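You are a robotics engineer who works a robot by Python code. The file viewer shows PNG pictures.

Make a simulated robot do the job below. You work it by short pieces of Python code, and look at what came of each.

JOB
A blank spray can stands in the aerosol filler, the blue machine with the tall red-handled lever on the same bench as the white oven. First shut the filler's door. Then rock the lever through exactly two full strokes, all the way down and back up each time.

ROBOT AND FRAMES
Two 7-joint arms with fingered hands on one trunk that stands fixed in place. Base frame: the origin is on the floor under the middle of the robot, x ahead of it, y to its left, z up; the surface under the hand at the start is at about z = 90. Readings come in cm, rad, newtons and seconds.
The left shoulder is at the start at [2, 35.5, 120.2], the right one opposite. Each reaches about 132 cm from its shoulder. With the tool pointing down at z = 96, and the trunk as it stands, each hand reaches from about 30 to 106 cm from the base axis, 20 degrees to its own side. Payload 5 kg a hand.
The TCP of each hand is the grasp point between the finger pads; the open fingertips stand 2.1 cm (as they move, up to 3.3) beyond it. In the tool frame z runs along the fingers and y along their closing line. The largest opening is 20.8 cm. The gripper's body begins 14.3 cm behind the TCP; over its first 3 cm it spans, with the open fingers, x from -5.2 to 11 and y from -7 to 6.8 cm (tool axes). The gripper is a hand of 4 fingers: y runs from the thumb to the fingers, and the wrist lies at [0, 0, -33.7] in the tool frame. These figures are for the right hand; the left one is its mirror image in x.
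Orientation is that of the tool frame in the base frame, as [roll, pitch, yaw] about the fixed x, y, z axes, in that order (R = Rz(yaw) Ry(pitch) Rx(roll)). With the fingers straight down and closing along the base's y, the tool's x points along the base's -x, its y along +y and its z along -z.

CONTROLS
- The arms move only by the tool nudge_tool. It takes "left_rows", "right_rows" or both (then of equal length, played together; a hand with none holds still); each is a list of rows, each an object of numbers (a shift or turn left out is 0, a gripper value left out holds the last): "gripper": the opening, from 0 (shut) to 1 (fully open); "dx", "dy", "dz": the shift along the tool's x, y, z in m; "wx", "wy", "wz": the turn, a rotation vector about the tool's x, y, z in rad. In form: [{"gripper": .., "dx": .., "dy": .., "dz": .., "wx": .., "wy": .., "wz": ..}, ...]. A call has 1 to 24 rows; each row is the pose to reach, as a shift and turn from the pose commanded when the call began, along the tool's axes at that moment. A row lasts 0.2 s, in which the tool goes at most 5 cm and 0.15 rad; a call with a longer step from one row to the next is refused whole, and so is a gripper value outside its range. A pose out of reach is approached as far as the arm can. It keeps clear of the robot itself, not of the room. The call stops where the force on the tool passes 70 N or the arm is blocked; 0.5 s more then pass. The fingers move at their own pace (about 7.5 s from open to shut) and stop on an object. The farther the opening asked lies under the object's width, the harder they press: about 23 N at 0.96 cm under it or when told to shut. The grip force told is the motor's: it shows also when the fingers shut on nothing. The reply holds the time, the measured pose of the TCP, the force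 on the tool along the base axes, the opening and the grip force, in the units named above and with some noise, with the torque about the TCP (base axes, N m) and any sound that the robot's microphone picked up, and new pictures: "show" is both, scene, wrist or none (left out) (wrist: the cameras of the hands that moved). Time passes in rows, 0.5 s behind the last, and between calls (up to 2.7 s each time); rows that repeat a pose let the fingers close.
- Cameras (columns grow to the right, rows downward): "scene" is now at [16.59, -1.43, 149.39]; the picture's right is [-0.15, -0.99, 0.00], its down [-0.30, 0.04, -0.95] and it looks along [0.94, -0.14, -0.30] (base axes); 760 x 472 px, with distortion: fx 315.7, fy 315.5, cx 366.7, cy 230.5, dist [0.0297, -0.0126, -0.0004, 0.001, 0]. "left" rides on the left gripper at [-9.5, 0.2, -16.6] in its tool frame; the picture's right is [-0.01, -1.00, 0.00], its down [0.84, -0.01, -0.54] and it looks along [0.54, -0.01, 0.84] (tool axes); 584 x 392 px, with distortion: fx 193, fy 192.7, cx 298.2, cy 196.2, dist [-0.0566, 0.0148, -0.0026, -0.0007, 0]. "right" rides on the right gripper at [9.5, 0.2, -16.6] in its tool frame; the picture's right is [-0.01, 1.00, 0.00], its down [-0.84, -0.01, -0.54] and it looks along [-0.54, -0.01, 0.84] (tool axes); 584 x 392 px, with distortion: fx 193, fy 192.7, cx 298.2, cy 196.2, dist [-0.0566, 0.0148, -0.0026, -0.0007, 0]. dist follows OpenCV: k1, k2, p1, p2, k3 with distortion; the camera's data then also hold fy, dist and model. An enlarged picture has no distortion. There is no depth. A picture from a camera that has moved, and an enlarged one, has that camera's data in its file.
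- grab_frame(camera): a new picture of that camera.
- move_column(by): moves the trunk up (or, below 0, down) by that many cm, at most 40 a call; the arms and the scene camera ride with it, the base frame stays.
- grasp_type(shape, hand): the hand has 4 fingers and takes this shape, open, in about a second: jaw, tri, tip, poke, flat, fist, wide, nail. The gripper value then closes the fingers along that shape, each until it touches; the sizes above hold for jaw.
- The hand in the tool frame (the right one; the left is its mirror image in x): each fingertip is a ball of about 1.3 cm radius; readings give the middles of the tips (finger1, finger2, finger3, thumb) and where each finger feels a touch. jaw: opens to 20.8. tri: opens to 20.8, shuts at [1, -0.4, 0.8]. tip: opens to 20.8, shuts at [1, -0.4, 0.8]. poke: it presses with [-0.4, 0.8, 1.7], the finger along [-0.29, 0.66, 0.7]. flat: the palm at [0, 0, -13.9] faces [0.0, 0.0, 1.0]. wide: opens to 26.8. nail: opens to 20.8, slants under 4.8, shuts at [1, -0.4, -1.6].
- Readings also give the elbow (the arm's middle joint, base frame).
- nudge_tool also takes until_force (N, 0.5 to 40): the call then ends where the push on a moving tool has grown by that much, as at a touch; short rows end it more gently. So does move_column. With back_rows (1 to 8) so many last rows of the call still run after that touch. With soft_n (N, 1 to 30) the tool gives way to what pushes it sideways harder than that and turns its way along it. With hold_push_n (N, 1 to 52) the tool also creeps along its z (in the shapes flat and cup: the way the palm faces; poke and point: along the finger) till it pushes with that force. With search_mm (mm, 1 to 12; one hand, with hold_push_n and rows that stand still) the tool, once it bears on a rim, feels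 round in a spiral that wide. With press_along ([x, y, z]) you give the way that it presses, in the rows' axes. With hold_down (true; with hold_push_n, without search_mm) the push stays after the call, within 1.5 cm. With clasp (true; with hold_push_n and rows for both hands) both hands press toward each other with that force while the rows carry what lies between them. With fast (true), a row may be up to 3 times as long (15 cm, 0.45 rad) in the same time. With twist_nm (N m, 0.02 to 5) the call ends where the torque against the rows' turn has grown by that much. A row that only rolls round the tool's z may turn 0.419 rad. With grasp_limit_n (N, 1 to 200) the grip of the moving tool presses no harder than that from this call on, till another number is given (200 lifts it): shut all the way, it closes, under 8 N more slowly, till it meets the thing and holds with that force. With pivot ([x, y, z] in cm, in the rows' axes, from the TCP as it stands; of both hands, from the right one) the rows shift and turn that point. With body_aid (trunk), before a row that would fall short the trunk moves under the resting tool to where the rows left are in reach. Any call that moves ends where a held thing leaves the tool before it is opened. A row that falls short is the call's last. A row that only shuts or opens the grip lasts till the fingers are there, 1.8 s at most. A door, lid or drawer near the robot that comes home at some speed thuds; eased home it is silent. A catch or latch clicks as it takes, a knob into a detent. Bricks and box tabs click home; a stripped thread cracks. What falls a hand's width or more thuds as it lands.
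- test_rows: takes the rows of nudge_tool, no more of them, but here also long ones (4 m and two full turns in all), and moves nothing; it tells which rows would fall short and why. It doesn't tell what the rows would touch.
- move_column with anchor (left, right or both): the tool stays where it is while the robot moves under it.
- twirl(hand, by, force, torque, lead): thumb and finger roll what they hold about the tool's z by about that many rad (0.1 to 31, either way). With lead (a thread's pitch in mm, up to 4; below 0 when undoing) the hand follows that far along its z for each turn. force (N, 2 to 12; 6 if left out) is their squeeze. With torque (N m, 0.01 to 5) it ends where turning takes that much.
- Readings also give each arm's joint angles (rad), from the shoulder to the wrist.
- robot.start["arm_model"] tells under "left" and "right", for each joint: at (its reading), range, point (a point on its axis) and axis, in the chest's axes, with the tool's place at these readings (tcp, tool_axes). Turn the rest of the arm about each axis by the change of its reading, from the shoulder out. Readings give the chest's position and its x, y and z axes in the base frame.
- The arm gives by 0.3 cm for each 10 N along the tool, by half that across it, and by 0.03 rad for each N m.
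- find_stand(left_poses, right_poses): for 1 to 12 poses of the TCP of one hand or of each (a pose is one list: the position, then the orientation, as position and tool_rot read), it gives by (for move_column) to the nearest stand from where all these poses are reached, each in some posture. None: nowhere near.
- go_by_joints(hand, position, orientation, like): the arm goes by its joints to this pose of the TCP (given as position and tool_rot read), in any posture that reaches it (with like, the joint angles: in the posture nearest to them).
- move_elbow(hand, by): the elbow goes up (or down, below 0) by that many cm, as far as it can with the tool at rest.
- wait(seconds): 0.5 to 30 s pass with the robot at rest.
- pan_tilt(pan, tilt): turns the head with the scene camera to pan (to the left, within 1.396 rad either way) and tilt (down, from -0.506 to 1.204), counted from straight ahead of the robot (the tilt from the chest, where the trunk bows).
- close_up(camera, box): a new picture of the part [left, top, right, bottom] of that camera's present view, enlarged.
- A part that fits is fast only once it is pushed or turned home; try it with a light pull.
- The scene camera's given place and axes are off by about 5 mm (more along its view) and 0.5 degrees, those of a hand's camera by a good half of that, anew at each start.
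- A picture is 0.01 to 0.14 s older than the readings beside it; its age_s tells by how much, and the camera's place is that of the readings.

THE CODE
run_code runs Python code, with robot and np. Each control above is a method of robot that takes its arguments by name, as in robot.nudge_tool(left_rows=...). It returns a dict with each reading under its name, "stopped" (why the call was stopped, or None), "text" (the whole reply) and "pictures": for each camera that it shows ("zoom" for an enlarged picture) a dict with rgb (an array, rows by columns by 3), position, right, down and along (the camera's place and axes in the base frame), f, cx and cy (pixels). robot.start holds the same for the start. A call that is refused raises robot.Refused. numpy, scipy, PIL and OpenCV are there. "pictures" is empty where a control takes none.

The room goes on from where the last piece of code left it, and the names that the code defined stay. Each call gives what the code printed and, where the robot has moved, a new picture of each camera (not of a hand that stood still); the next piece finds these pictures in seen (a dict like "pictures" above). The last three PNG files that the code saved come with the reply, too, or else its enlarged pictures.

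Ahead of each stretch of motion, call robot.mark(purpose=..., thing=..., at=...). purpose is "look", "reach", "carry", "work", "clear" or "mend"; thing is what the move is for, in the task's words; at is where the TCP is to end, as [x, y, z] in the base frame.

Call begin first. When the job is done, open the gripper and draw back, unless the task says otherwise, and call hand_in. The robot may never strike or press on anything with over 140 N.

Request:
begin()

```text
The code runs in /workdir/runs/start0.
time_s: 0.0
left_position: [41.65, 21.31, 155.96]
left_tool_rot: [-3.142, 0.0, -3.141]
left_contact_force: [-0.4, -0.6, -0.9]
left_torque: [-0.01, 0.0, 0.02]
left_opening: 20.78
left_gripper_force: 0.0
left_shape: jaw
left_fingertips: [[-2.93, 11.73, 0.78], [2.89, 11.71, 0.77], [2.96, -11.65, 0.73], [-2.88, -11.7, 0.79]]
left_joint angles: [2.906, 0.405, -2.046, 1.349, -0.436, 2.011, -0.667]
left_elbow: [15.06, 52.5, 166.8]
right_position: [62.58, -25.59, 155.87]
right_tool_rot: [3.141, 0.005, -3.141]
right_contact_force: [-0.2, 0.3, -0.9]
right_torque: [0.01, -0.04, 0.01]
right_opening: 20.79
right_gripper_force: 0.0
right_shape: jaw
right_fingertips: [[2.9, 11.67, 0.9], [-2.93, 11.59, 0.93], [-2.93, -11.61, 0.89], [2.95, -11.71, 0.79]]
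right_joint angles: [2.763, 0.115, -2.56, 0.841, -0.33, 2.011, 1.944]
right_elbow: [23.98, -39.55, 166.16]
trunk travel left (down, up): [-58.0, 4.1]
chest position: [0.0, 0.11, 120.31]
chest axes: [[1.0, 0.0, -0.0006], [0.0, 1.0, 0.0], [0.0006, 0.0, 1.0]]
head pan, tilt: [-0.148, 0.307]
at 0 s; pictures: scene, right, left
```

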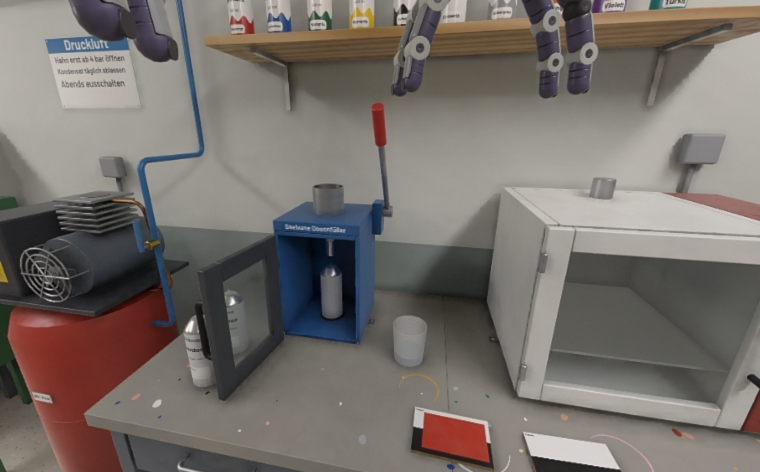

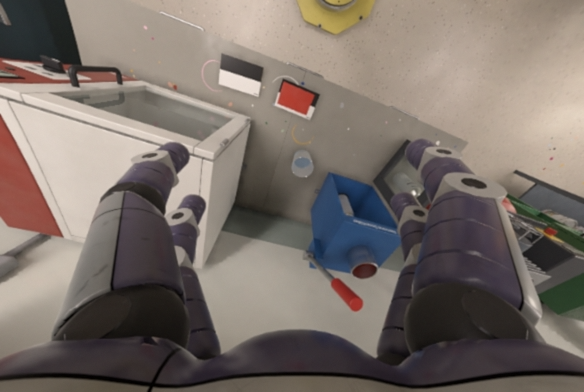

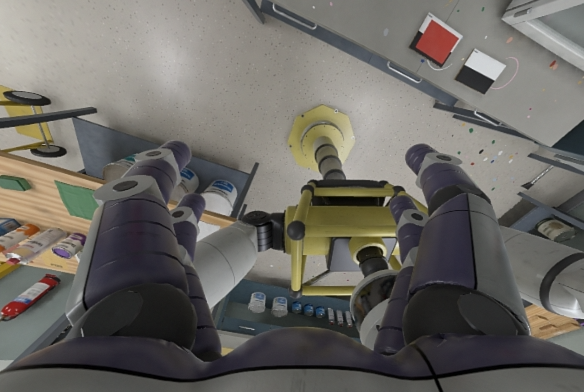

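```python
import pickle, cv2
from PIL import Image
S=robot.start
print(S.keys())
for k,v in S['pictures'].items():
    print(k,{a:b for a,b in v.items() if a!='rgb'})
print(S['arm_model'])
z1=robot.close_up(camera='scene',box=[170,200,410,420])
z2=robot.close_up(camera='scene',box=[300,90,460,250])
z3=robot.close_up(camera='right',box=[280,130,460,320])
for z in (z1,z2,z3):
    print({a:(b if a!='rgb' else b.shape) for a,b in z['pictures']['zoom'].items()})
```

```text
dict_keys(['stopped', 'text', 'time_s', 'left_position', 'left_tool_rot', 'left_contact_force', 'left_torque', 'left_opening', 'left_gripper_force', 'left_shape', 'left_fingertips', 'left_joint angles', 'left_elbow', 'right_position', 'right_tool_rot', 'right_contact_force', 'right_torque', 'right_opening', 'right_gripper_force', 'right_shape', 'right_fingertips', 'right_joint angles', 'right_elbow', 'trunk travel left (down, up)', 'chest position', 'chest axes', 'head pan, tilt', 'pictures', 'arm_model'])
scene {'position': array([ 16.59,  -1.43, 149.39]), 'right': array([-0.1478, -0.989 ,  0.    ]), 'down': array([-0.2994,  0.0448, -0.9531]), 'along': array([ 0.9426, -0.1409, -0.3027]), 'f': 315.7, 'cx': 366.7, 'cy': 230.5, 'fy': 315.5, 'dist': array([ 0.0297, -0.0126, -0.0004,  0.001 ,  0.    ]), 'model': 'radial', 'age_s': 0.12}
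right {'position': array([ 52.84, -25.38, 172.58]), 'right': array([1.470e-02, 9.999e-01, 3.000e-04]), 'down': array([ 0.8404, -0.0125,  0.5417]), 'along': array([ 0.5417, -0.0077, -0.8405]), 'f': 193.0, 'cx': 298.2, 'cy': 196.2, 'fy': 192.7, 'dist': array([-0.0566,  0.0148, -0.0026, -0.0007,  0.    ]), 'model': 'radial', 'age_s': 0.116}
left {'position': array([ 51.05,  21.22, 172.68]), 'right': array([ 1.390e-02, -9.999e-01, -4.000e-04]), 'down': array([-0.8439, -0.0119,  0.5364]), 'along': array([-0.5363, -0.0072, -0.8439]), 'f': 193.0, 'cx': 298.2, 'cy': 196.2, 'fy': 192.7, 'dist': array([-0.0566,  0.0148, -0.0026, -0.0007,  0.    ]), 'model': 'radial', 'age_s': 0.116}
{'left': {'at': [2.9065, 0.40579, -2.045, 1.34914, -0.43686, 2.00992, -0.66741], 'range': [[-1.15192, 2.96706], [-0.40143, 2.56563], [-2.56563, 2.56563], [0.03491, 2.51327], [-2.86234, 2.86234], [-2.00713, 2.00713], [-3.00197, 3.00197]], 'point': [[2.0, 26.86, 0.0], [2.0, 35.53, 0.0], [5.27, 41.57, 13.66], [14.86, 52.61, 46.41], [23.64, 44.01, 55.87], [41.55, 21.28, 69.49], [41.55, 21.27, 63.99]], 'axis': [[0.0, -1.0, 0.0], [-0.9725, 0.0, 0.2329], [-0.214, -0.3947, -0.8935], [0.8232, 0.4195, -0.3825], [-0.56, 0.7107, -0.4258], [0.7853, 0.6191, 0.0004], [-0.0008, 0.0003, 1.0]], 'slides': [False, False, False, False, False, False, False], 'tcp': [41.58, 21.27, 35.77], 'tool_axes': [[-1.0, -0.0001, -0.0008], [-0.0001, 1.0, -0.0003], [0.0008, -0.0003, -1.0]]}, 'right': {'at': [2.76233, 0.11519, -2.56005, 0.84073, -0.33039, 2.00992, 1.9443], 'range': [[-1.15192, 2.96706], [-0.40143, 2.56563], [-2.56563, 2.56563], [0.03491, 2.51327], [-2.86234, 2.86234], [-2.00713, 2.00713], [-3.00197, 3.00197]], 'point': [[2.0, -26.86, 0.0], [2.0, -35.53, 0.0], [7.63, -37.29, 14.11], [23.72, -39.36, 46.09], [35.41, -36.07,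 55.72], [62.32, -25.51, 69.44], [62.34, -25.51, 63.94]], 'axis': [[0.0, -1.0, 0.0], [0.929, 0.0, -0.3702], [0.3677, -0.115, 0.9228], [-0.4748, 0.8301, 0.2926], [0.8411, 0.3299, 0.4287], [-0.3649, 0.931, -0.0006], [0.0038, 0.0009, -1.0]], 'slides': [False, False, False, False, False, False, False], 'tcp': [62.44, -25.48, 35.72], 'tool_axes': [[-1.0, -0.0001, -0.0038], [-0.0001, 1.0, 0.0009], [0.0038, 0.0009, -1.0]]}}
{'position': array([ 16.59,  -1.43, 149.39]), 'right': array([-0.1478, -0.989 ,  0.    ]), 'down': array([-0.2994,  0.0448, -0.9531]), 'along': array([ 0.9426, -0.1409, -0.3027]), 'f': 683.0, 'cx': 544.3, 'cy': 65.8, 'age_s': 0.12, 'rgb': (473, 760, 3)}
{'position': array([ 16.59,  -1.43, 149.39]), 'right': array([-0.1478, -0.989 ,  0.    ]), 'down': array([-0.2994,  0.0448, -0.9531]), 'along': array([ 0.9426, -0.1409, -0.3027]), 'f': 936.8, 'cx': 340.8, 'cy': 414.5, 'age_s': 0.12, 'rgb': (473, 760, 3)}
{'position': array([ 52.84, -25.38, 172.58]), 'right': array([1.470e-02, 9.999e-01, 3.000e-04]), 'down': array([ 0.8404, -0.0125,  0.5417]), 'along': array([ 0.5417, -0.0077, -0.8405]), 'f': 377.9, 'cx': 142.9, 'cy': 133.9, 'age_s': 0.116, 'rgb': (391, 584, 3)}
at 0 s; pictures: 002_zoom.png, 003_zoom.png, 004_zoom.png
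```

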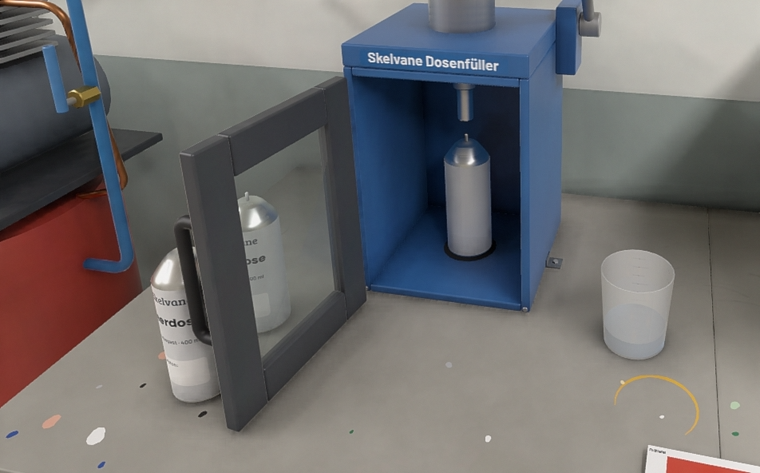

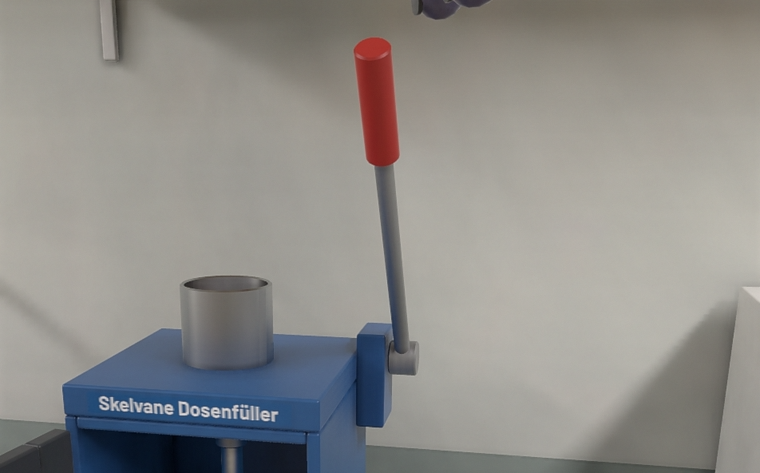

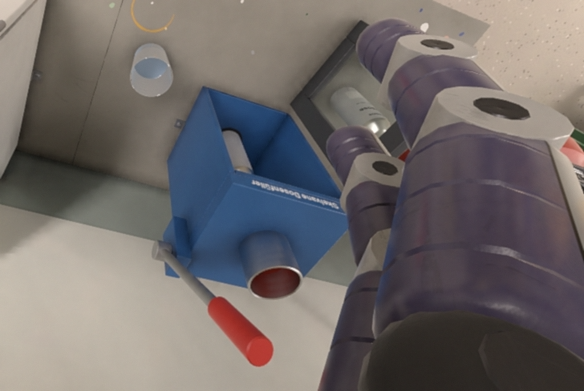

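```python
from scipy.spatial.transform import Rotation as Rot
np.set_printoptions(precision=2,suppress=True,linewidth=150)
def ray(p,uv):
    if 'dist' in p:
        K=np.array([[p['f'],0,p['cx']],[0,p['fy'],p['cy']],[0,0,1]])
        x,y=cv2.undistortPoints(np.array([[uv]],float),K,np.array(p['dist']))[0,0]
    else:
        x=(uv[0]-p['cx'])/p['f'];y=(uv[1]-p['cy'])/p['f']
    d=x*np.array(p['right'])+y*np.array(p['down'])+np.array(p['along'])
    return np.array(p['position']),d/np.linalg.norm(d)
def tri(*obs):
    A=np.zeros((3,3));b=np.zeros(3);rs=[]
    for p,uv in obs:
        o,d=ray(p,uv);M=np.eye(3)-np.outer(d,d);A+=M;b+=M@o;rs.append((o,M))
    X=np.linalg.solve(A,b)
    return X,np.array([np.linalg.norm(M@(X-o)) for o,M in rs])
def onz(p,uv,z):
    o,d=ray(p,uv);return o+d*(z-o[2])/d[2]
def proj(p,X):
    v=np.array(X,float)-p['position'];c=np.array([v@p['right'],v@p['down'],v@p['along']])
    if 'dist' in p:
        K=np.array([[p['f'],0,p['cx']],[0,p['fy'],p['cy']],[0,0,1]])
        return cv2.projectPoints(c.reshape(1,1,3),np.zeros(3),np.zeros(3),K,np.array(p['dist']))[0][0,0]
    return np.array([p['cx']+p['f']*c[0]/c[2],p['cy']+p['f']*c[1]/c[2]])
def zoom(cam,box): return robot.close_up(camera=cam,box=box)['pictures']['zoom']
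Z1,Z2,Z3=[z['pictures']['zoom'] for z in (z1,z2,z3)]
Z4=zoom('right',[290,235,400,315])
Z5=zoom('right',[300,130,440,240])
Z6=zoom('scene',[170,225,310,410])
```

```text
at 0 s; pictures: 005_zoom.png, 006_zoom.png, 007_zoom.png
```

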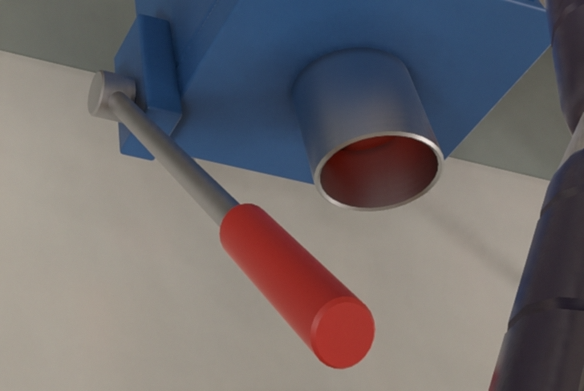

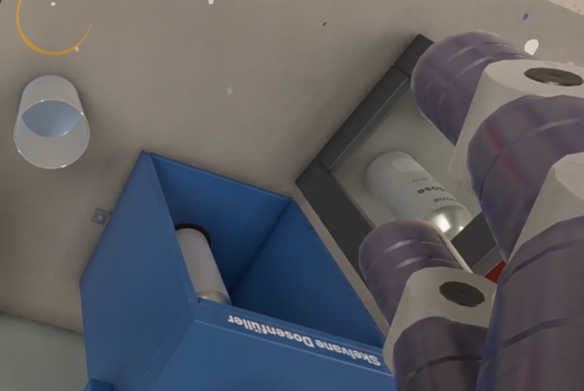

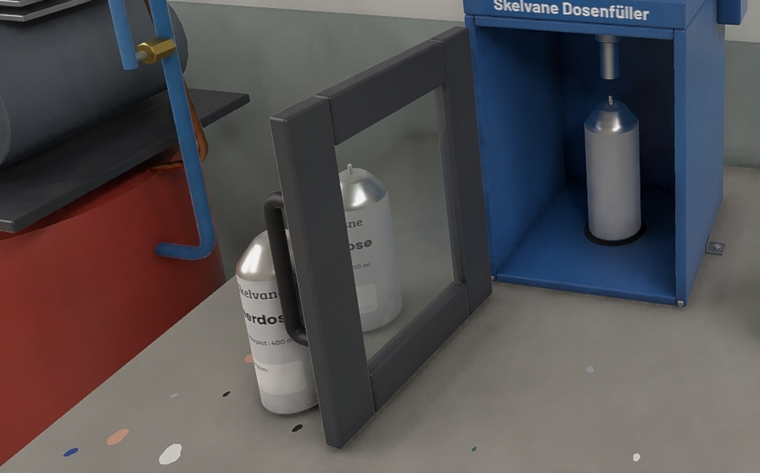

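```python
P={}
def T(n,*o):
    X,e=tri(*o);P[n]=X;print(n,X,e)
T('lever_top',(Z2,(372.5,47)),(Z4,(342,333)))
T('red_bot',(Z2,(383,158)),(Z4,(243,227)))
T('hub_end',(Z2,(417,358)),(Z4,(97,94)))
T('rod_bot',(Z2,(402,350)),(Z4,(119,101)))
T('cup_top',(Z2,(226,283)),(Z4,(379,171)))
T('box_FRB',(Z6,(685,307)),(Z5,(144,151)))
T('box_FLB',(Z6,(492,279)),(Z5,(293,198)))
T('box_FRT',(Z2,(320,401)),(Z5,(196,322)))
T('box_FLT',(Z2,(63,385)),(Z3,(347,213)))
T('bolt',(Z6,(717,246)),(Z5,(100,216)))
T('door_free_in_bot',(Z6,(340,449)),(Z5,(419,34)))
T('door_hinge_in_bot',(Z6,(492,292)),(Z5,(295,182)))
T('spot',(Z6,(590,370)),(Z5,(229,91)))
T('spot2',(Z6,(474,449)),(Z5,(324,23)))
T('spot3',(Z6,(636,457)),(Z5,(211,1)))
T('beaker_top',(Z1,(638,270)),(Z5,(51,134)))
T('box_BLT',(Z2,(161,328)),(Z4,(408,198)))
```

```text
lever_top [ 89.17 -14.83 154.13] [0.25 0.25]
red_bot [ 94.74 -16.85 146.03] [0.29 0.29]
hub_end [109.26 -23.59 125.3 ] [0.29 0.29]
rod_bot [108.92 -21.9  126.29] [0.3 0.3]
cup_top [107.47  -4.09 133.85] [0.38 0.38]
box_FRB [ 92.64 -11.02  90.52] [0.33 0.33]
box_FLB [100.01  10.59  91.16] [0.45 0.45]
box_FRT [ 92.65 -11.21 126.13] [0.23 0.23]
box_FLT [100.52  10.35 125.63] [1.23 1.23]
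bolt [102.59 -16.5   91.24] [0.54 0.54]
door_free_in_bot [77.05 21.47 91.16] [0.4 0.4]
door_hinge_in_bot [97.39 10.33 91.26] [0.46 0.46]
spot [84.36 -0.47 90.41] [0.47 0.47]
spot2 [75.73  9.83 90.69] [0.49 0.49]
spot3 [72.98 -4.29 90.49] [0.46 0.46]
beaker_top [ 85.54 -23.71 100.49] [0.48 0.48]
box_BLT [121.36   2.95 126.6 ] [0.41 0.41]
at 0 s; pictures: none, as the robot has not moved
```

```python
SC=S['pictures']['scene'];RC=S['pictures']['right'];LC=S['pictures']['left']
zb=90.5
for n,uv in dict(benchFL=(85,415),benchF=(330,467),benchL=(175,338),ovenFLB=(517,397),ovenFRB=(741,431),ovenBLB=(487,303)).items():
    print(n,onz(SC,uv,zb))
for n,uv in dict(e1=(135,3),e2=(320,76),e3=(465,142)).items(): print(n,onz(RC,uv,zb))
for n,uv in dict(e1=(275,3),e2=(420,79),e3=(570,160)).items(): print(n,onz(LC,uv,zb))
print('can1',onz(Z6,(293,398),zb),'can2',onz(Z6,(374,316),zb))
T('ovenFLT',(SC,(547,227)),(RC,(213,157)))
T('ovenBLT',(SC,(503,187)),(RC,(203,266)))
T('ovenFLB',(SC,(517,397)),(RC,(251,119)))
Z7=zoom('scene',[0,100,300,400])
Z8=zoom('scene',[180,0,480,130])
Z9=zoom('scene',[350,185,420,245])
```

```text
benchFL [78.79 50.77 90.5 ]
benchF [59.65 -1.05 90.5 ]
benchL [104.34  42.84  90.5 ]
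ovenFLB [ 69.38 -44.3   90.5 ]
ovenFRB [ 54.71 -84.28  90.5 ]
ovenBLB [109.16 -58.58  90.5 ]
e1 [ 32.35 -76.72  90.5 ]
e2 [ 53.57 -17.37  90.5 ]
e3 [78.44 48.3  90.5 ]
e1 [70.96 28.81 90.5 ]
e2 [ 51.21 -24.28  90.5 ]
e3 [  20.41 -108.36   90.5 ]
can1 [85.06 28.28 90.5 ] can2 [96.47 23.39 90.5 ]
ovenFLT [ 68.67 -44.35 131.71] [0.47 0.47]
ovenBLT [105.89 -57.29 132.64] [0.37 0.37]
ovenFLB [ 68.34 -44.08  91.39] [0.49 0.49]
at 0 s; pictures: 008_zoom.png, 009_zoom.png, 010_zoom.png
```

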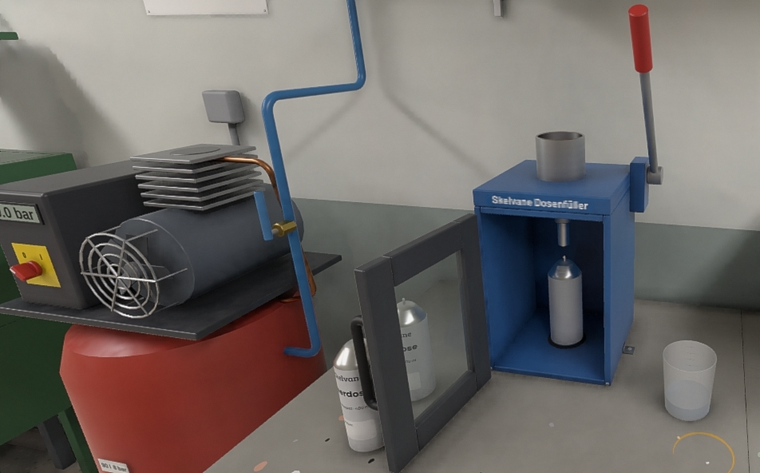

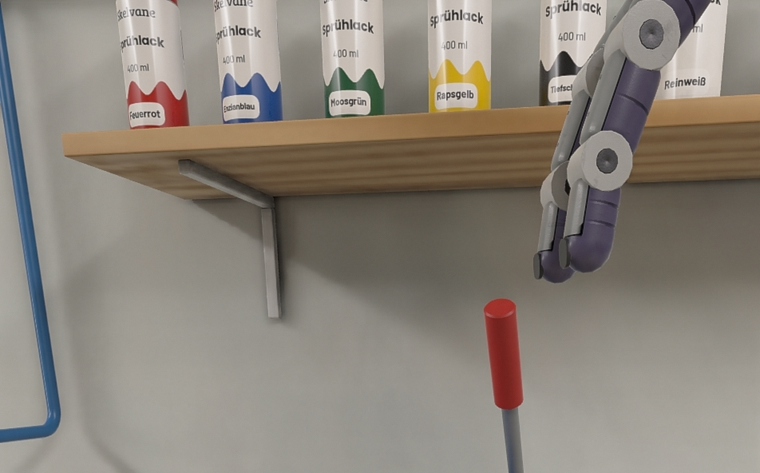

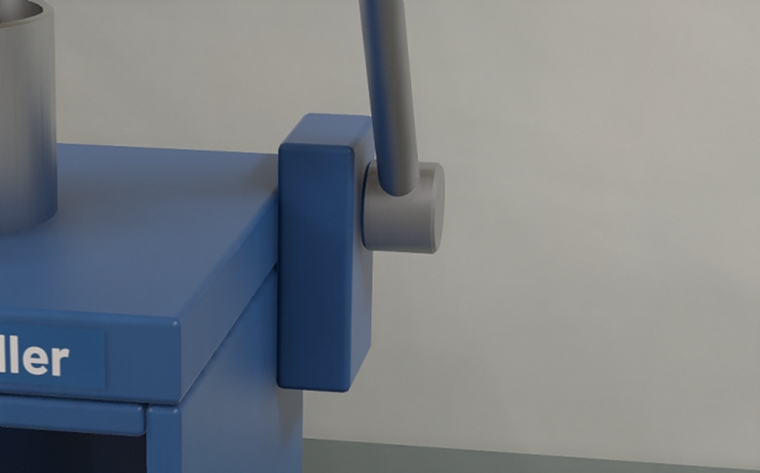

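```python
yaw=np.radians(-20.1)
U=np.array([np.cos(yaw),np.sin(yaw),0]);V=np.array([-np.sin(yaw),np.cos(yaw),0]);W=np.array([0,0,1.])
O=np.array([92.65,-11.1,0]);RM=np.c_[U,V,W]
toM=lambda X:RM.T@(np.array(X,float)-O)
toB=lambda m:O+RM@np.array(m,float)
for n,X in P.items(): print(n,toM(X))
def onplane(p,uv,X0,n):
    o,d=ray(p,uv);return o+d*((X0-o)@n)/(d@n)
a=onz(Z6,(340,449),91.1);b=onz(Z6,(492,292),91.1);c=onz(Z6,(327,444),91.1)
print(toM(a),toM(b),toM(c))
dd=(a-b)/np.linalg.norm(a-b);nn=np.array([dd[1],-dd[0],0]);print(dd,nn,np.linalg.norm(a-b))
print('top free in',toM(onplane(Z6,(287,122),a,nn)),'top hinge in',toM(onplane(Z6,(468,28),a,nn)))
print('top free out',toM(onplane(Z6,(270,119),a,dd)))
for off in (3,4,5):
    print('handle',toM(onplane(Z6,(272,200),a-off*dd,dd)),toM(onplane(Z6,(294,333),a-off*dd,dd)))
c1=onz(Z6,(293,398),zb);c2=onz(Z6,(374,316),zb)
print('cans',toM(c1),toM(c2),toM(onplane(Z6,(350,165),c2,U)))
print('wall',toM(onz(SC,(430,293),zb)))
w=onz(SC,(430,293),zb)
sb=onplane(Z8,(190,199),w,U);print('shelf back',toM(sb),'front',toM(onz(Z8,(65,156),sb[2])),toM(onz(Z8,(700,124),sb[2])))
print('benchFL',toM(onz(SC,(85,415),zb)))
print('pipe on wall',toM(onplane(Z7,(360,85),w-3*U,U)))
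print('shoulders',toM([2,35.5,120]),toM([2,-35.5,120]),'hands',toM(S['left_position']),toM(S['right_position']))
```

```text
lever_top [ -1.99  -4.7  154.13]
red_bot [  3.94  -4.69 146.03]
hub_end [ 19.89  -6.02 125.3 ]
rod_bot [ 19.    -4.55 126.29]
cup_top [ 11.51  11.68 133.85]
box_FRB [-0.04  0.07 90.52]
box_FLB [-0.54 22.9  91.16]
box_FRT [  0.04  -0.1  126.13]
box_FLT [  0.02  22.85 125.63]
bolt [11.19 -1.66 91.24]
door_free_in_bot [-25.84  25.23  91.16]
door_hinge_in_bot [-2.91 21.75 91.26]
spot [-11.44   7.13  90.41]
spot2 [-23.09  13.84  90.69]
spot3 [-20.82  -0.36  90.49]
beaker_top [ -2.34 -14.29 100.49]
box_BLT [ 22.13  23.06 126.6 ]
ovenFLT [-11.09 -39.47 131.71]
ovenBLT [ 28.3  -38.82 132.64]
ovenFLB [-11.5  -39.33  91.39]
[-25.66  25.77  91.1 ] [-2.47 22.41 91.1 ] [-25.4   27.24  91.1 ]
[-0.88  0.47  0.  ] [0.47 0.88 0.  ] 23.429356252628516
top free in [-25.39  25.73 122.6 ] top hinge in [ -2.39  22.4  122.86]
top free out [-25.46  27.14 122.75]
handle [-21.77  31.67 113.03] [-21.73  31.94  99.25]
handle [-20.61  32.75 112.23] [-20.57  33.02  98.14]
handle [-19.44  33.82 111.43] [-19.4   34.1   97.04]
cans [-20.67  34.38  90.5 ] [-8.26 33.7  90.5 ] [ -8.26  33.93 109.06]
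wall [ 35.   -19.01  90.5 ]
shelf back [ 35.    43.99 170.74] front [ 11.29  44.83 170.74] [ 12.61 -20.55 170.74]
benchFL [-34.27  53.34  90.5 ]
pipe on wall [ 32.    68.1  140.74]
shoulders [-101.14   12.61  120.  ] [-76.74 -54.07 120.  ] hands [-59.03  12.91 155.96] [-23.26 -23.94 155.87]
at 0 s; pictures: none, as the robot has not moved
```

```python
from scipy.spatial.transform import Slerp
last=dict(S)
def pose(h,r=None):
    r=r or last
    return np.array(r[h+'_position'],float),Rot.from_euler('xyz',r[h+'_tool_rot']).as_matrix()
CMD={h:pose(h) for h in('left','right')}
def mkrows(h,poses,grips=None,base=None):
    p0,R0=base or CMD[h];rows=[]
    for i,(p,R) in enumerate(poses):
        d=R0.T@(p-p0)/100;w=Rot.from_matrix(R0.T@R).as_rotvec()
        r=dict(dx=d[0],dy=d[1],dz=d[2],wx=w[0],wy=w[1],wz=w[2])
        if grips is not None: r['gripper']=grips if np.isscalar(grips) else grips[i]
        rows.append({k:float(v) for k,v in r.items()})
    return rows
def bez(ctrl,t):
    c=[np.array(x,float) for x in ctrl]
    while len(c)>1: c=[(1-t)*a+t*b for a,b in zip(c[:-1],c[1:])]
    return c[0]
ease=lambda t:0.5-0.5*np.cos(np.pi*t)
def path(P0,P1,n,via=(),e=ease):
    sl=Slerp([0,1],Rot.from_matrix([P0[1],P1[1]]))
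    return [(bez([P0[0],*via,P1[0]],e(i/n)),sl(min(1,e(i/n))).as_matrix()) for i in range(1,n+1)]
def Rleft(psi,tilt):
    psi,tilt=np.radians([psi,tilt])
    z=np.array([np.cos(psi)*np.cos(tilt),np.sin(psi)*np.cos(tilt),-np.sin(tilt)])
    y=np.array([-np.sin(psi),np.cos(psi),0]);return RM@np.c_[np.cross(y,z),y,z]
HG=np.array([-2.1,23.4])
def doorpose(phi,gap=0,r=15.5,z=120,tilt=55):
    f=np.radians(phi);d=np.array([-np.sin(f),-np.cos(f)]);n=np.array([-np.cos(f),np.sin(f)])
    psi=-5-0.55*phi
    R=Rleft(psi,tilt)
    off=1.3+1.5*abs(np.sin(np.radians(psi+phi)))+gap
    m=HG+r*d+off*n
    return toB([m[0],m[1],z])-R@np.array([-2.9,0,0.8]),R
pre=doorpose(98,gap=4,z=131,r=18)
ps=path(CMD['left'],pre,12)+[doorpose(98,gap=3)]+[doorpose(f) for f in np.linspace(98,0,8)]
print(robot.test_rows(left_rows=mkrows('left',ps))['text'])
PV=np.array([19.8,-4.65,125.2])
def leverpose(th,alpha=20,r=30.5,sgn=1,depth=1.0):
    t=np.radians(th);al=np.radians(alpha)
    rad=np.array([-np.sin(t),0,np.cos(t)]);ax=np.array([0,1.,0])
    z=np.cos(al)*ax-np.sin(al)*rad
    x=sgn*(np.cos(al)*rad+np.sin(al)*ax)
    R=np.c_[x,np.cross(z,x),z]
    return toB(PV+r*rad+depth*z),RM@R
for al in (15,25,35):
  for sg in (1,-1):
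    ps=path(CMD['right'],leverpose(37,al,sgn=sg),10)+[leverpose(t,al,sgn=sg) for t in range(45,136,10)]
    print(al,sg,robot.test_rows(right_rows=mkrows('right',ps))['text'])
```

```text
every row is in reach
left fingertips at the last pose, as now bent (base frame): [[97.0, 8.0, 120.0], [92.7, 10.0, 116.7], [82.7, -11.1, 116.7], [87.0, -13.2, 120.0]]
15 1 every row is in reach
right fingertips at the last pose, as now bent (base frame): [[80.9, -8.9, 110.2], [84.1, -11.7, 114.2], [99.5, -17.4, 97.7], [96.3, -14.7, 93.7]]
15 -1 every row is in reach
right fingertips at the last pose, as now bent (base frame): [[99.5, -17.4, 97.7], [96.2, -14.6, 93.8], [80.9, -8.9, 110.2], [84.0, -11.8, 114.2]]
25 1 every row is in reach
right fingertips at the last pose, as now bent (base frame): [[81.3, -8.7, 110.5], [84.0, -12.3, 114.3], [99.3, -17.9, 97.8], [96.7, -14.5, 94.0]]
25 -1 right hand would fall short: row 20 (row 20: joint 5 at its end (1 is at the shoulder); short by 4.7 cm and 5.445 rad; another posture of the arm reaches the last pose; with body_aid the robot looks for a place from which the rows are in reach)
right fingertips at the last pose, as now bent (base frame): [[99.3, -17.9, 97.8], [96.7, -14.4, 94.1], [81.3, -8.7, 110.5], [83.8, -12.4, 114.3]]
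35 1 right hand would fall short: row 9, 10, 11 (row 9: joint 3, 7 at its end (1 is at the shoulder); short by 2.2 cm and 0.157 rad; another posture of the arm reaches the last pose; with body_aid the robot looks for a place from which the rows are in reach)
right fingertips at the last pose, as now bent (base frame): [[81.8, -8.6, 110.9], [83.8, -12.9, 114.3], [99.2, -18.5, 97.8], [97.1, -14.3, 94.4]]
35 -1 every row is in reach
right fingertips at the last pose, as now bent (base frame): [[99.2, -18.5, 97.8], [97.1, -14.2, 94.5], [81.8, -8.6, 110.9], [83.7, -12.9, 114.3]]
at 0 s; pictures: scene
```

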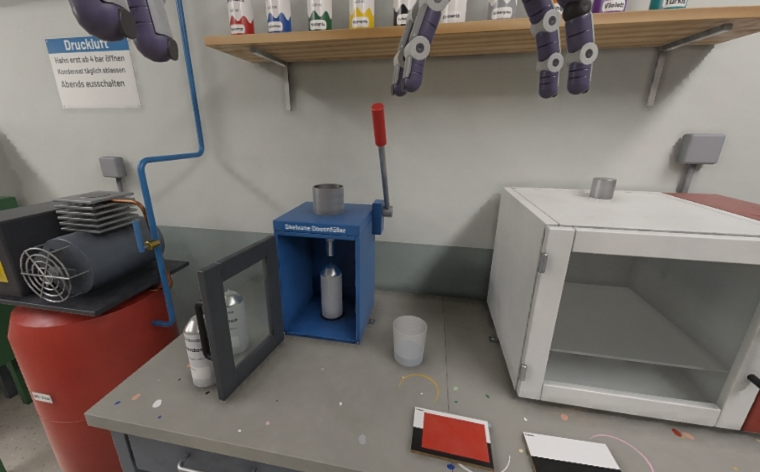

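```python
def rep(h,r):
    p,R=pose(h,r)
    print('t',r['time_s'],'stopped',r['stopped'],'| M',toM(p),'F(M)',RM.T@np.array(r[h+'_contact_force']),'Tq(M)',RM.T@np.array(r[h+'_torque']),'open',r[h+'_opening'],'grip',r[h+'_gripper_force'])
    print('  joints',r[h+'_joint angles'],'elbowM',toM(r[h+'_elbow']))
    for k in r:
        if k not in S and k!='pictures': print('  ',k,r[k])
def go(h,poses,grips=None,**kw):
    global last
    r=robot.nudge_tool(**{h+'_rows':mkrows(h,poses,grips)},**kw)
    last={**last,**r}
    CMD[h]=poses[-1] if not r['stopped'] else pose(h,r)
    rep(h,r);return r
pre=doorpose(98,gap=3.5,z=130,r=16.5)
robot.mark(purpose='reach',thing="the filler's door",at=pre[0].tolist())
r=go('left',path(CMD['left'],pre,24,via=[pre[0]+RM@np.array([-6,0,14])]),grips=0.02)
print(r['text'])
```

```text
t 5.2 stopped None | M [-19.16  33.77 129.01] F(M) [ 0.49  0.39 -0.1 ] Tq(M) [-0.03 -0.   -0.03] open 0.39 grip 0.1
  joints [2.086, 0.602, -1.761, 1.025, -0.778, 1.504, -2.459] elbowM [-74.02  50.18 141.41]
   left joints allow a turn about the tool's z of [0.524, -5.76]
time_s: 5.2
left_position: [86.26, 27.2, 129.01]
left_tool_rot: [-3.14, 0.607, 1.763]
left_contact_force: [0.6, 0.2, -0.1]
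left_torque: [-0.03, 0.01, -0.03]
left_opening: 0.39
left_gripper_force: 0.1
left_shape: jaw
left_fingertips: [[-2.93, 1.51, 0.94], [2.94, 1.55, 0.82], [2.87, -1.41, 0.86], [-2.89, -1.48, 0.75]]
left_joint angles: [2.086, 0.602, -1.761, 1.025, -0.778, 1.504, -2.459]
left_elbow: [40.38, 61.46, 141.41]
right_position: [62.6, -25.59, 155.86]
right_tool_rot: [3.141, 0.005, -3.141]
right_contact_force: [-0.2, 0.2, 0.6]
right_torque: [0.0, -0.03, 0.01]
right_opening: 20.79
right_gripper_force: 0.0
right_shape: jaw
right_fingertips: [[2.9, 11.67, 0.9], [-2.93, 11.59, 0.93], [-2.93, -11.61, 0.89], [2.95, -11.71, 0.79]]
right_joint angles: [2.763, 0.115, -2.559, 0.841, -0.332, 2.009, 1.944]
right_elbow: [23.98, -39.55, 166.16]
left joints allow a turn about the tool's z of: [0.524, -5.76]
trunk travel left (down, up): [-58.0, 4.1]
chest position: [0.01, 0.11, 120.31]
chest axes: [[1.0, -0.0001, -0.0007], [0.0001, 1.0, 0.0], [0.0007, 0.0, 1.0]]
head pan, tilt: [-0.148, 0.307]
at 5 s; pictures: scene, left
```

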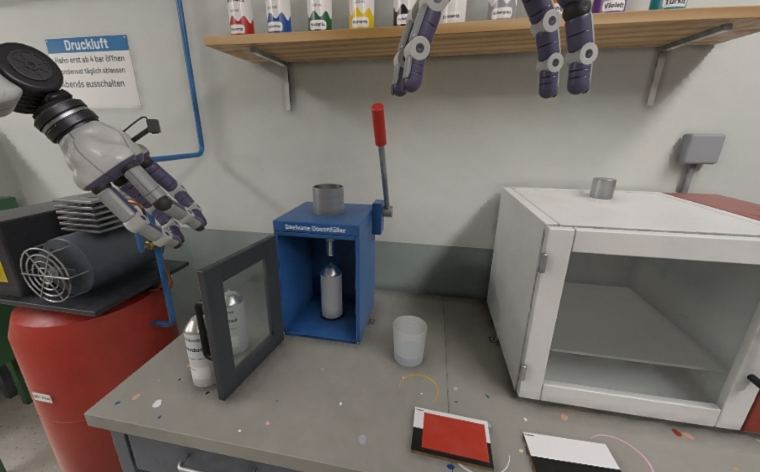

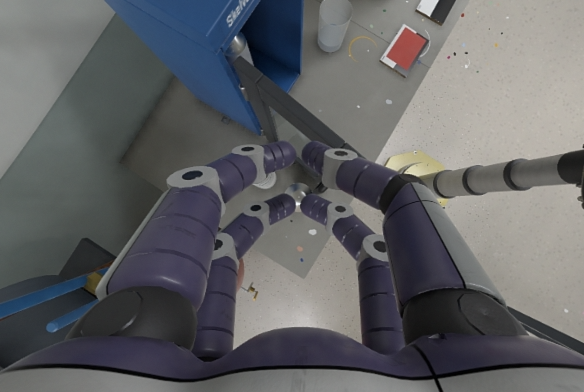

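```python
L1=zoom('left',[200,30,400,220]);S1=zoom('scene',[110,170,300,340])
def draw(p,pts,fn,lines=()):
    im=p['rgb'].copy()
    for m in pts:
        u=proj(p,toB(m));cv2.circle(im,(int(round(u[0])),int(round(u[1]))),3,(255,255,0),1)
    for a,b in lines:
        cv2.line(im,tuple(int(round(x)) for x in proj(p,toB(a))),tuple(int(round(x)) for x in proj(p,toB(b))),(0,255,0),1)
    Image.fromarray(im).save(fn)
pts=[[-25.4,25.7,122.6],[-2.4,22.4,122.8],[-25.4,27.2,122.7],[-2.1,23.4,122.7],[0,23,125.7],[0,0,90.5],[-21.7,31.7,113],[-8.26,33.9,109]]
draw(L1,pts,'a.png');draw(S1,pts,'b.png')
```

```text
at 5 s; pictures: a.png, b.png
```

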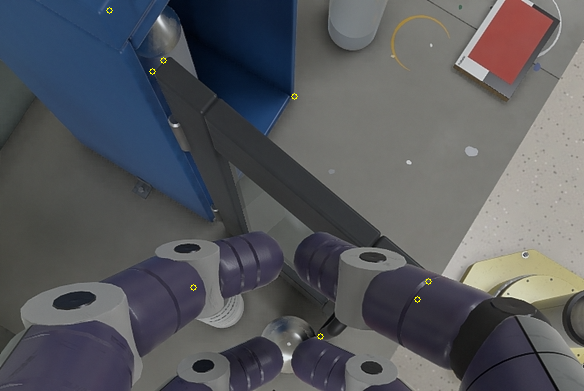

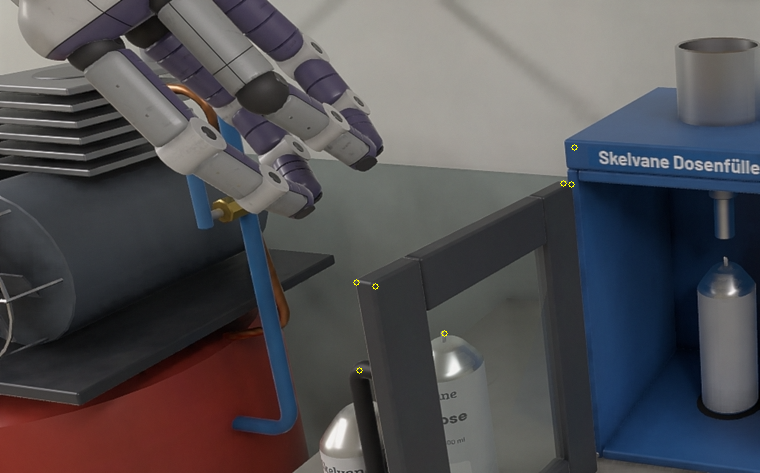

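```python
def TM(n,*o):
    X,e=tri(*o);P[n]=X;print(n,toM(X),e)
TM('j1_in',(S1,(543,198)),(L1,(217,97)))
TM('j1_out',(S1,(530,196)),(L1,(202,113)))
TM('j2_in',(S1,(421,260)),(L1,(382,235)))
TM('hinge top in',(S1,(573,183)),(L1,(169,56)))
TM('hinge top out',(S1,(561,181)),(L1,(154,72)))
TM('FLT',(S1,(566,140)),(L1,(94,19)))
TM('FRB',(Z6,(685,307)),(Z5,(144,151)),(L1,(295,97)))
TM('spot',(Z6,(590,370)),(Z5,(229,91)),(L1,(331,171)))
TM('spot3',(Z6,(636,457)),(Z5,(211,1)),(L1,(409,162)))
TM('handle',(S1,(360,372)),(L1,(321,337)))
```

```text
j1_in [ -6.97  22.75 123.  ] [0.03 0.03]
j1_out [ -6.69  24.19 122.99] [0.02 0.02]
j2_in [-21.24  24.87 122.9 ] [0.09 0.09]
hinge top in [ -2.71  22.04 123.03] [0.02 0.02]
hinge top out [ -2.4   23.46 123.  ] [0.06 0.06]
FLT [  0.18  24.04 126.2 ] [0.16 0.16]
FRB [-0.09  0.09 90.51] [0.32 0.34 0.1 ]
spot [-11.22   7.14  90.33] [0.51 0.48 0.29]
spot3 [-20.64  -0.39  90.44] [0.5  0.45 0.27]
handle [-21.78  31.68 112.82] [0.08 0.08]
at 5 s; pictures: none, as the robot has not moved
```

```python
HG=np.array([-1.9,23.8])
dp=lambda f,gap=0:doorpose(f,gap=gap-0.4,r=16,z=120.5)
d0=dp(98,0.3)
ps=path(CMD['left'],d0,7,via=[dp(98,3.5)[0]],e=lambda t:0.7*ease(t)+0.3*t)
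ts=np.arange(1,18)/17
ps+=[dp(98-68*(0.65*t+0.35*ease(t))) for t in ts]
robot.mark(purpose='work',thing="the filler's door",at=ps[-1][0].tolist())
r=go('left',ps)
```

```text
t 10.5 stopped None | M [-13.39  11.54 119.41] F(M) [ 1.05 -0.25 -0.3 ] Tq(M) [ 0.   -0.01 -0.01] open 0.37 grip 0.0
  joints [2.285, 0.422, -2.059, 1.564, -1.089, 0.862, -1.286] elbowM [-72.22  42.49 150.17]
   left joints allow a turn about the tool's z of [1.745, -4.712]
at 10 s; pictures: scene, left
```

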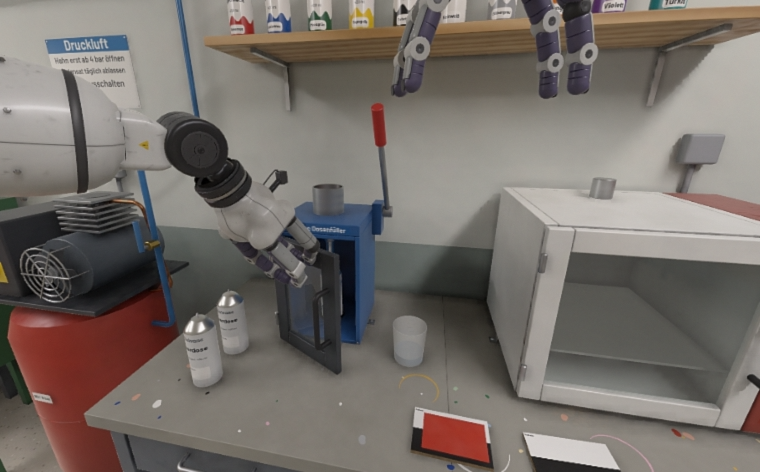

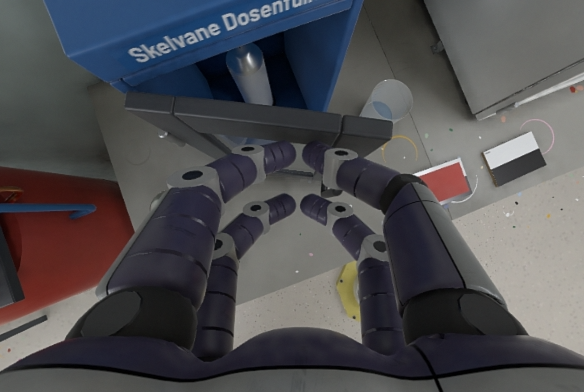

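```python
fs=list(np.linspace(30,8,11)[1:])+list(np.linspace(8,-4,15)[1:])
ps=[dp(f) for f in fs]
robot.mark(purpose='work',thing="the filler's door",at=dp(0)[0].tolist())
r=go('left',ps,until_force=9)
print(r['text'][:900])
L2=zoom('left',[130,60,430,220])
```

```text
t 15.5 stopped stopped in row 20 (left hand): the force on the tool changed by as much as was asked; the commanded pose now lies on the row's line, as far along as the tool got | M [ -6.43   8.14 119.44] F(M) [-3.7  -0.08 -0.2 ] Tq(M) [-0.   -0.02  0.05] open 0.43 grip 0.0
  joints [2.3, 0.194, -2.142, 1.384, -1.121, 0.873, -0.962] elbowM [-66.77  32.   152.45]
   left_touch [[-3.66, 1.1, 2.3], None, None, None]
   left joints allow a turn about the tool's z of [2.094, -4.189]
   heard click
   stopped in row 20 (left hand) the force on the tool changed by as much as was asked; the commanded pose now lies on the row's line, as far along as the tool got
time_s: 15.5
left_position: [89.41, -1.25, 119.44]
left_tool_rot: [-3.139, 0.609, 2.698]
left_contact_force: [-3.5, 1.2, -0.2]
left_torque: [-0.01, -0.02, 0.05]
left_opening: 0.43
left_gripper_force: 0.0
left_shape: jaw
left_fingertips: [[-2.86, 1.4, 0.81], [2.94, 1.55, 0.82], [2.87, -1.41, 0.86], [-2.98, -1.45, 0.79]]
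left_touch: [[-3.66, 1.1, 2.3], -, -, -]
left_joint angles: [2.3, 0.194, -2.142, 1.384, -1.121, 0.873, -0.962]
left_elbow: [40.94, 41.9, 152.45]
right_position: [62.53, -25.61, 155.89]
right_tool_rot: [3.141, 0.005, -3.141]
right_contact_force: [-0.2, -1.1, 0.1]
right_torque: [0.04, -0.03, -0.02]
right_opening: 20.79
right_gripper_force: 0.0
right_shape: jaw
right_fingertips: [[2.9, 11.67, 0.9], [-2.93, 11.59, 0.93], [-2.93, -11.61, 0.89], [2.95, -11.71, 0.79]]
right_joint angles: [2.763, 0.117, -2.559, 0.843, -0.332, 2.009, 1.946]
right_elbow: [24.03, -39.24, 166.55]
left
at 15 s; pictures: scene, left, 026_zoom.png
```

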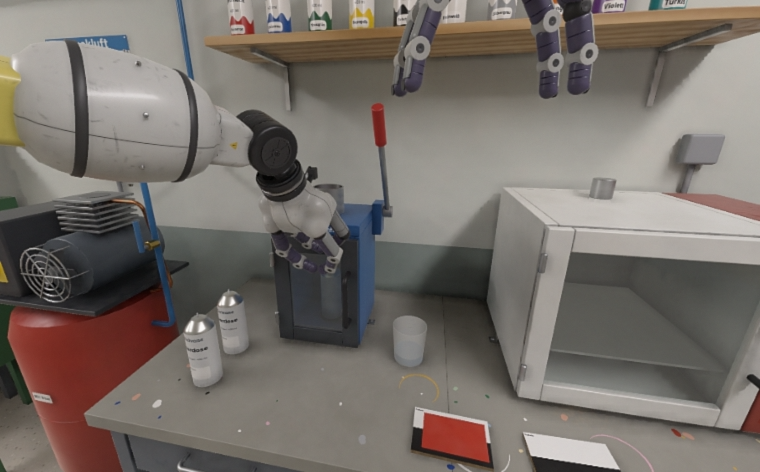

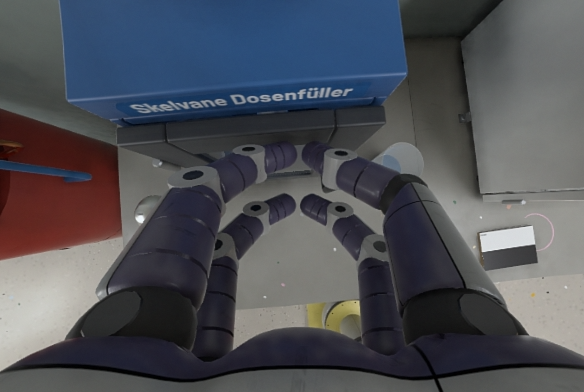

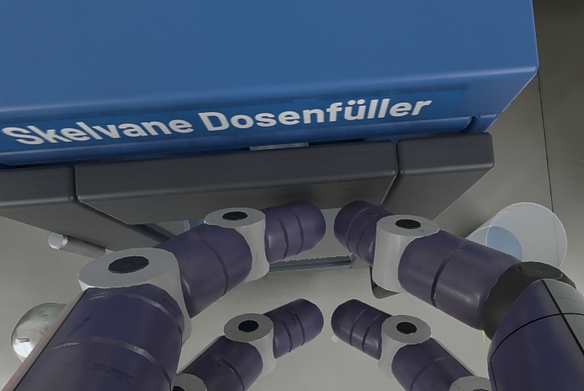

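```python
park=(toB([-33,30,133]),Rleft(-15,55))
ps=path(CMD['left'],park,16,via=[toB([-22,10,126])])
robot.mark(purpose='clear',thing="the filler's door",at=park[0].tolist())
r=go('left',ps,grips=[0.02]*5+[1.0]*11)
S2=zoom('scene',[250,190,410,360]);R2=zoom('right',[300,160,420,260]);S3=zoom('scene',[340,95,420,160])
```

```text
t 19.0 stopped None | M [-33.01  29.88 133.14] F(M) [-0.57  0.96  0.2 ] Tq(M) [-0.02  0.02  0.  ] open 20.75 grip 0.2
  joints [2.595, 0.834, -2.091, 1.782, -1.028, 1.138, -1.33] elbowM [-93.92  53.04 150.85]
   left joints allow a turn about the tool's z of [1.745, -4.538]
at 19 s; pictures: scene, left, 029_zoom.png, 030_zoom.png, 031_zoom.png
```

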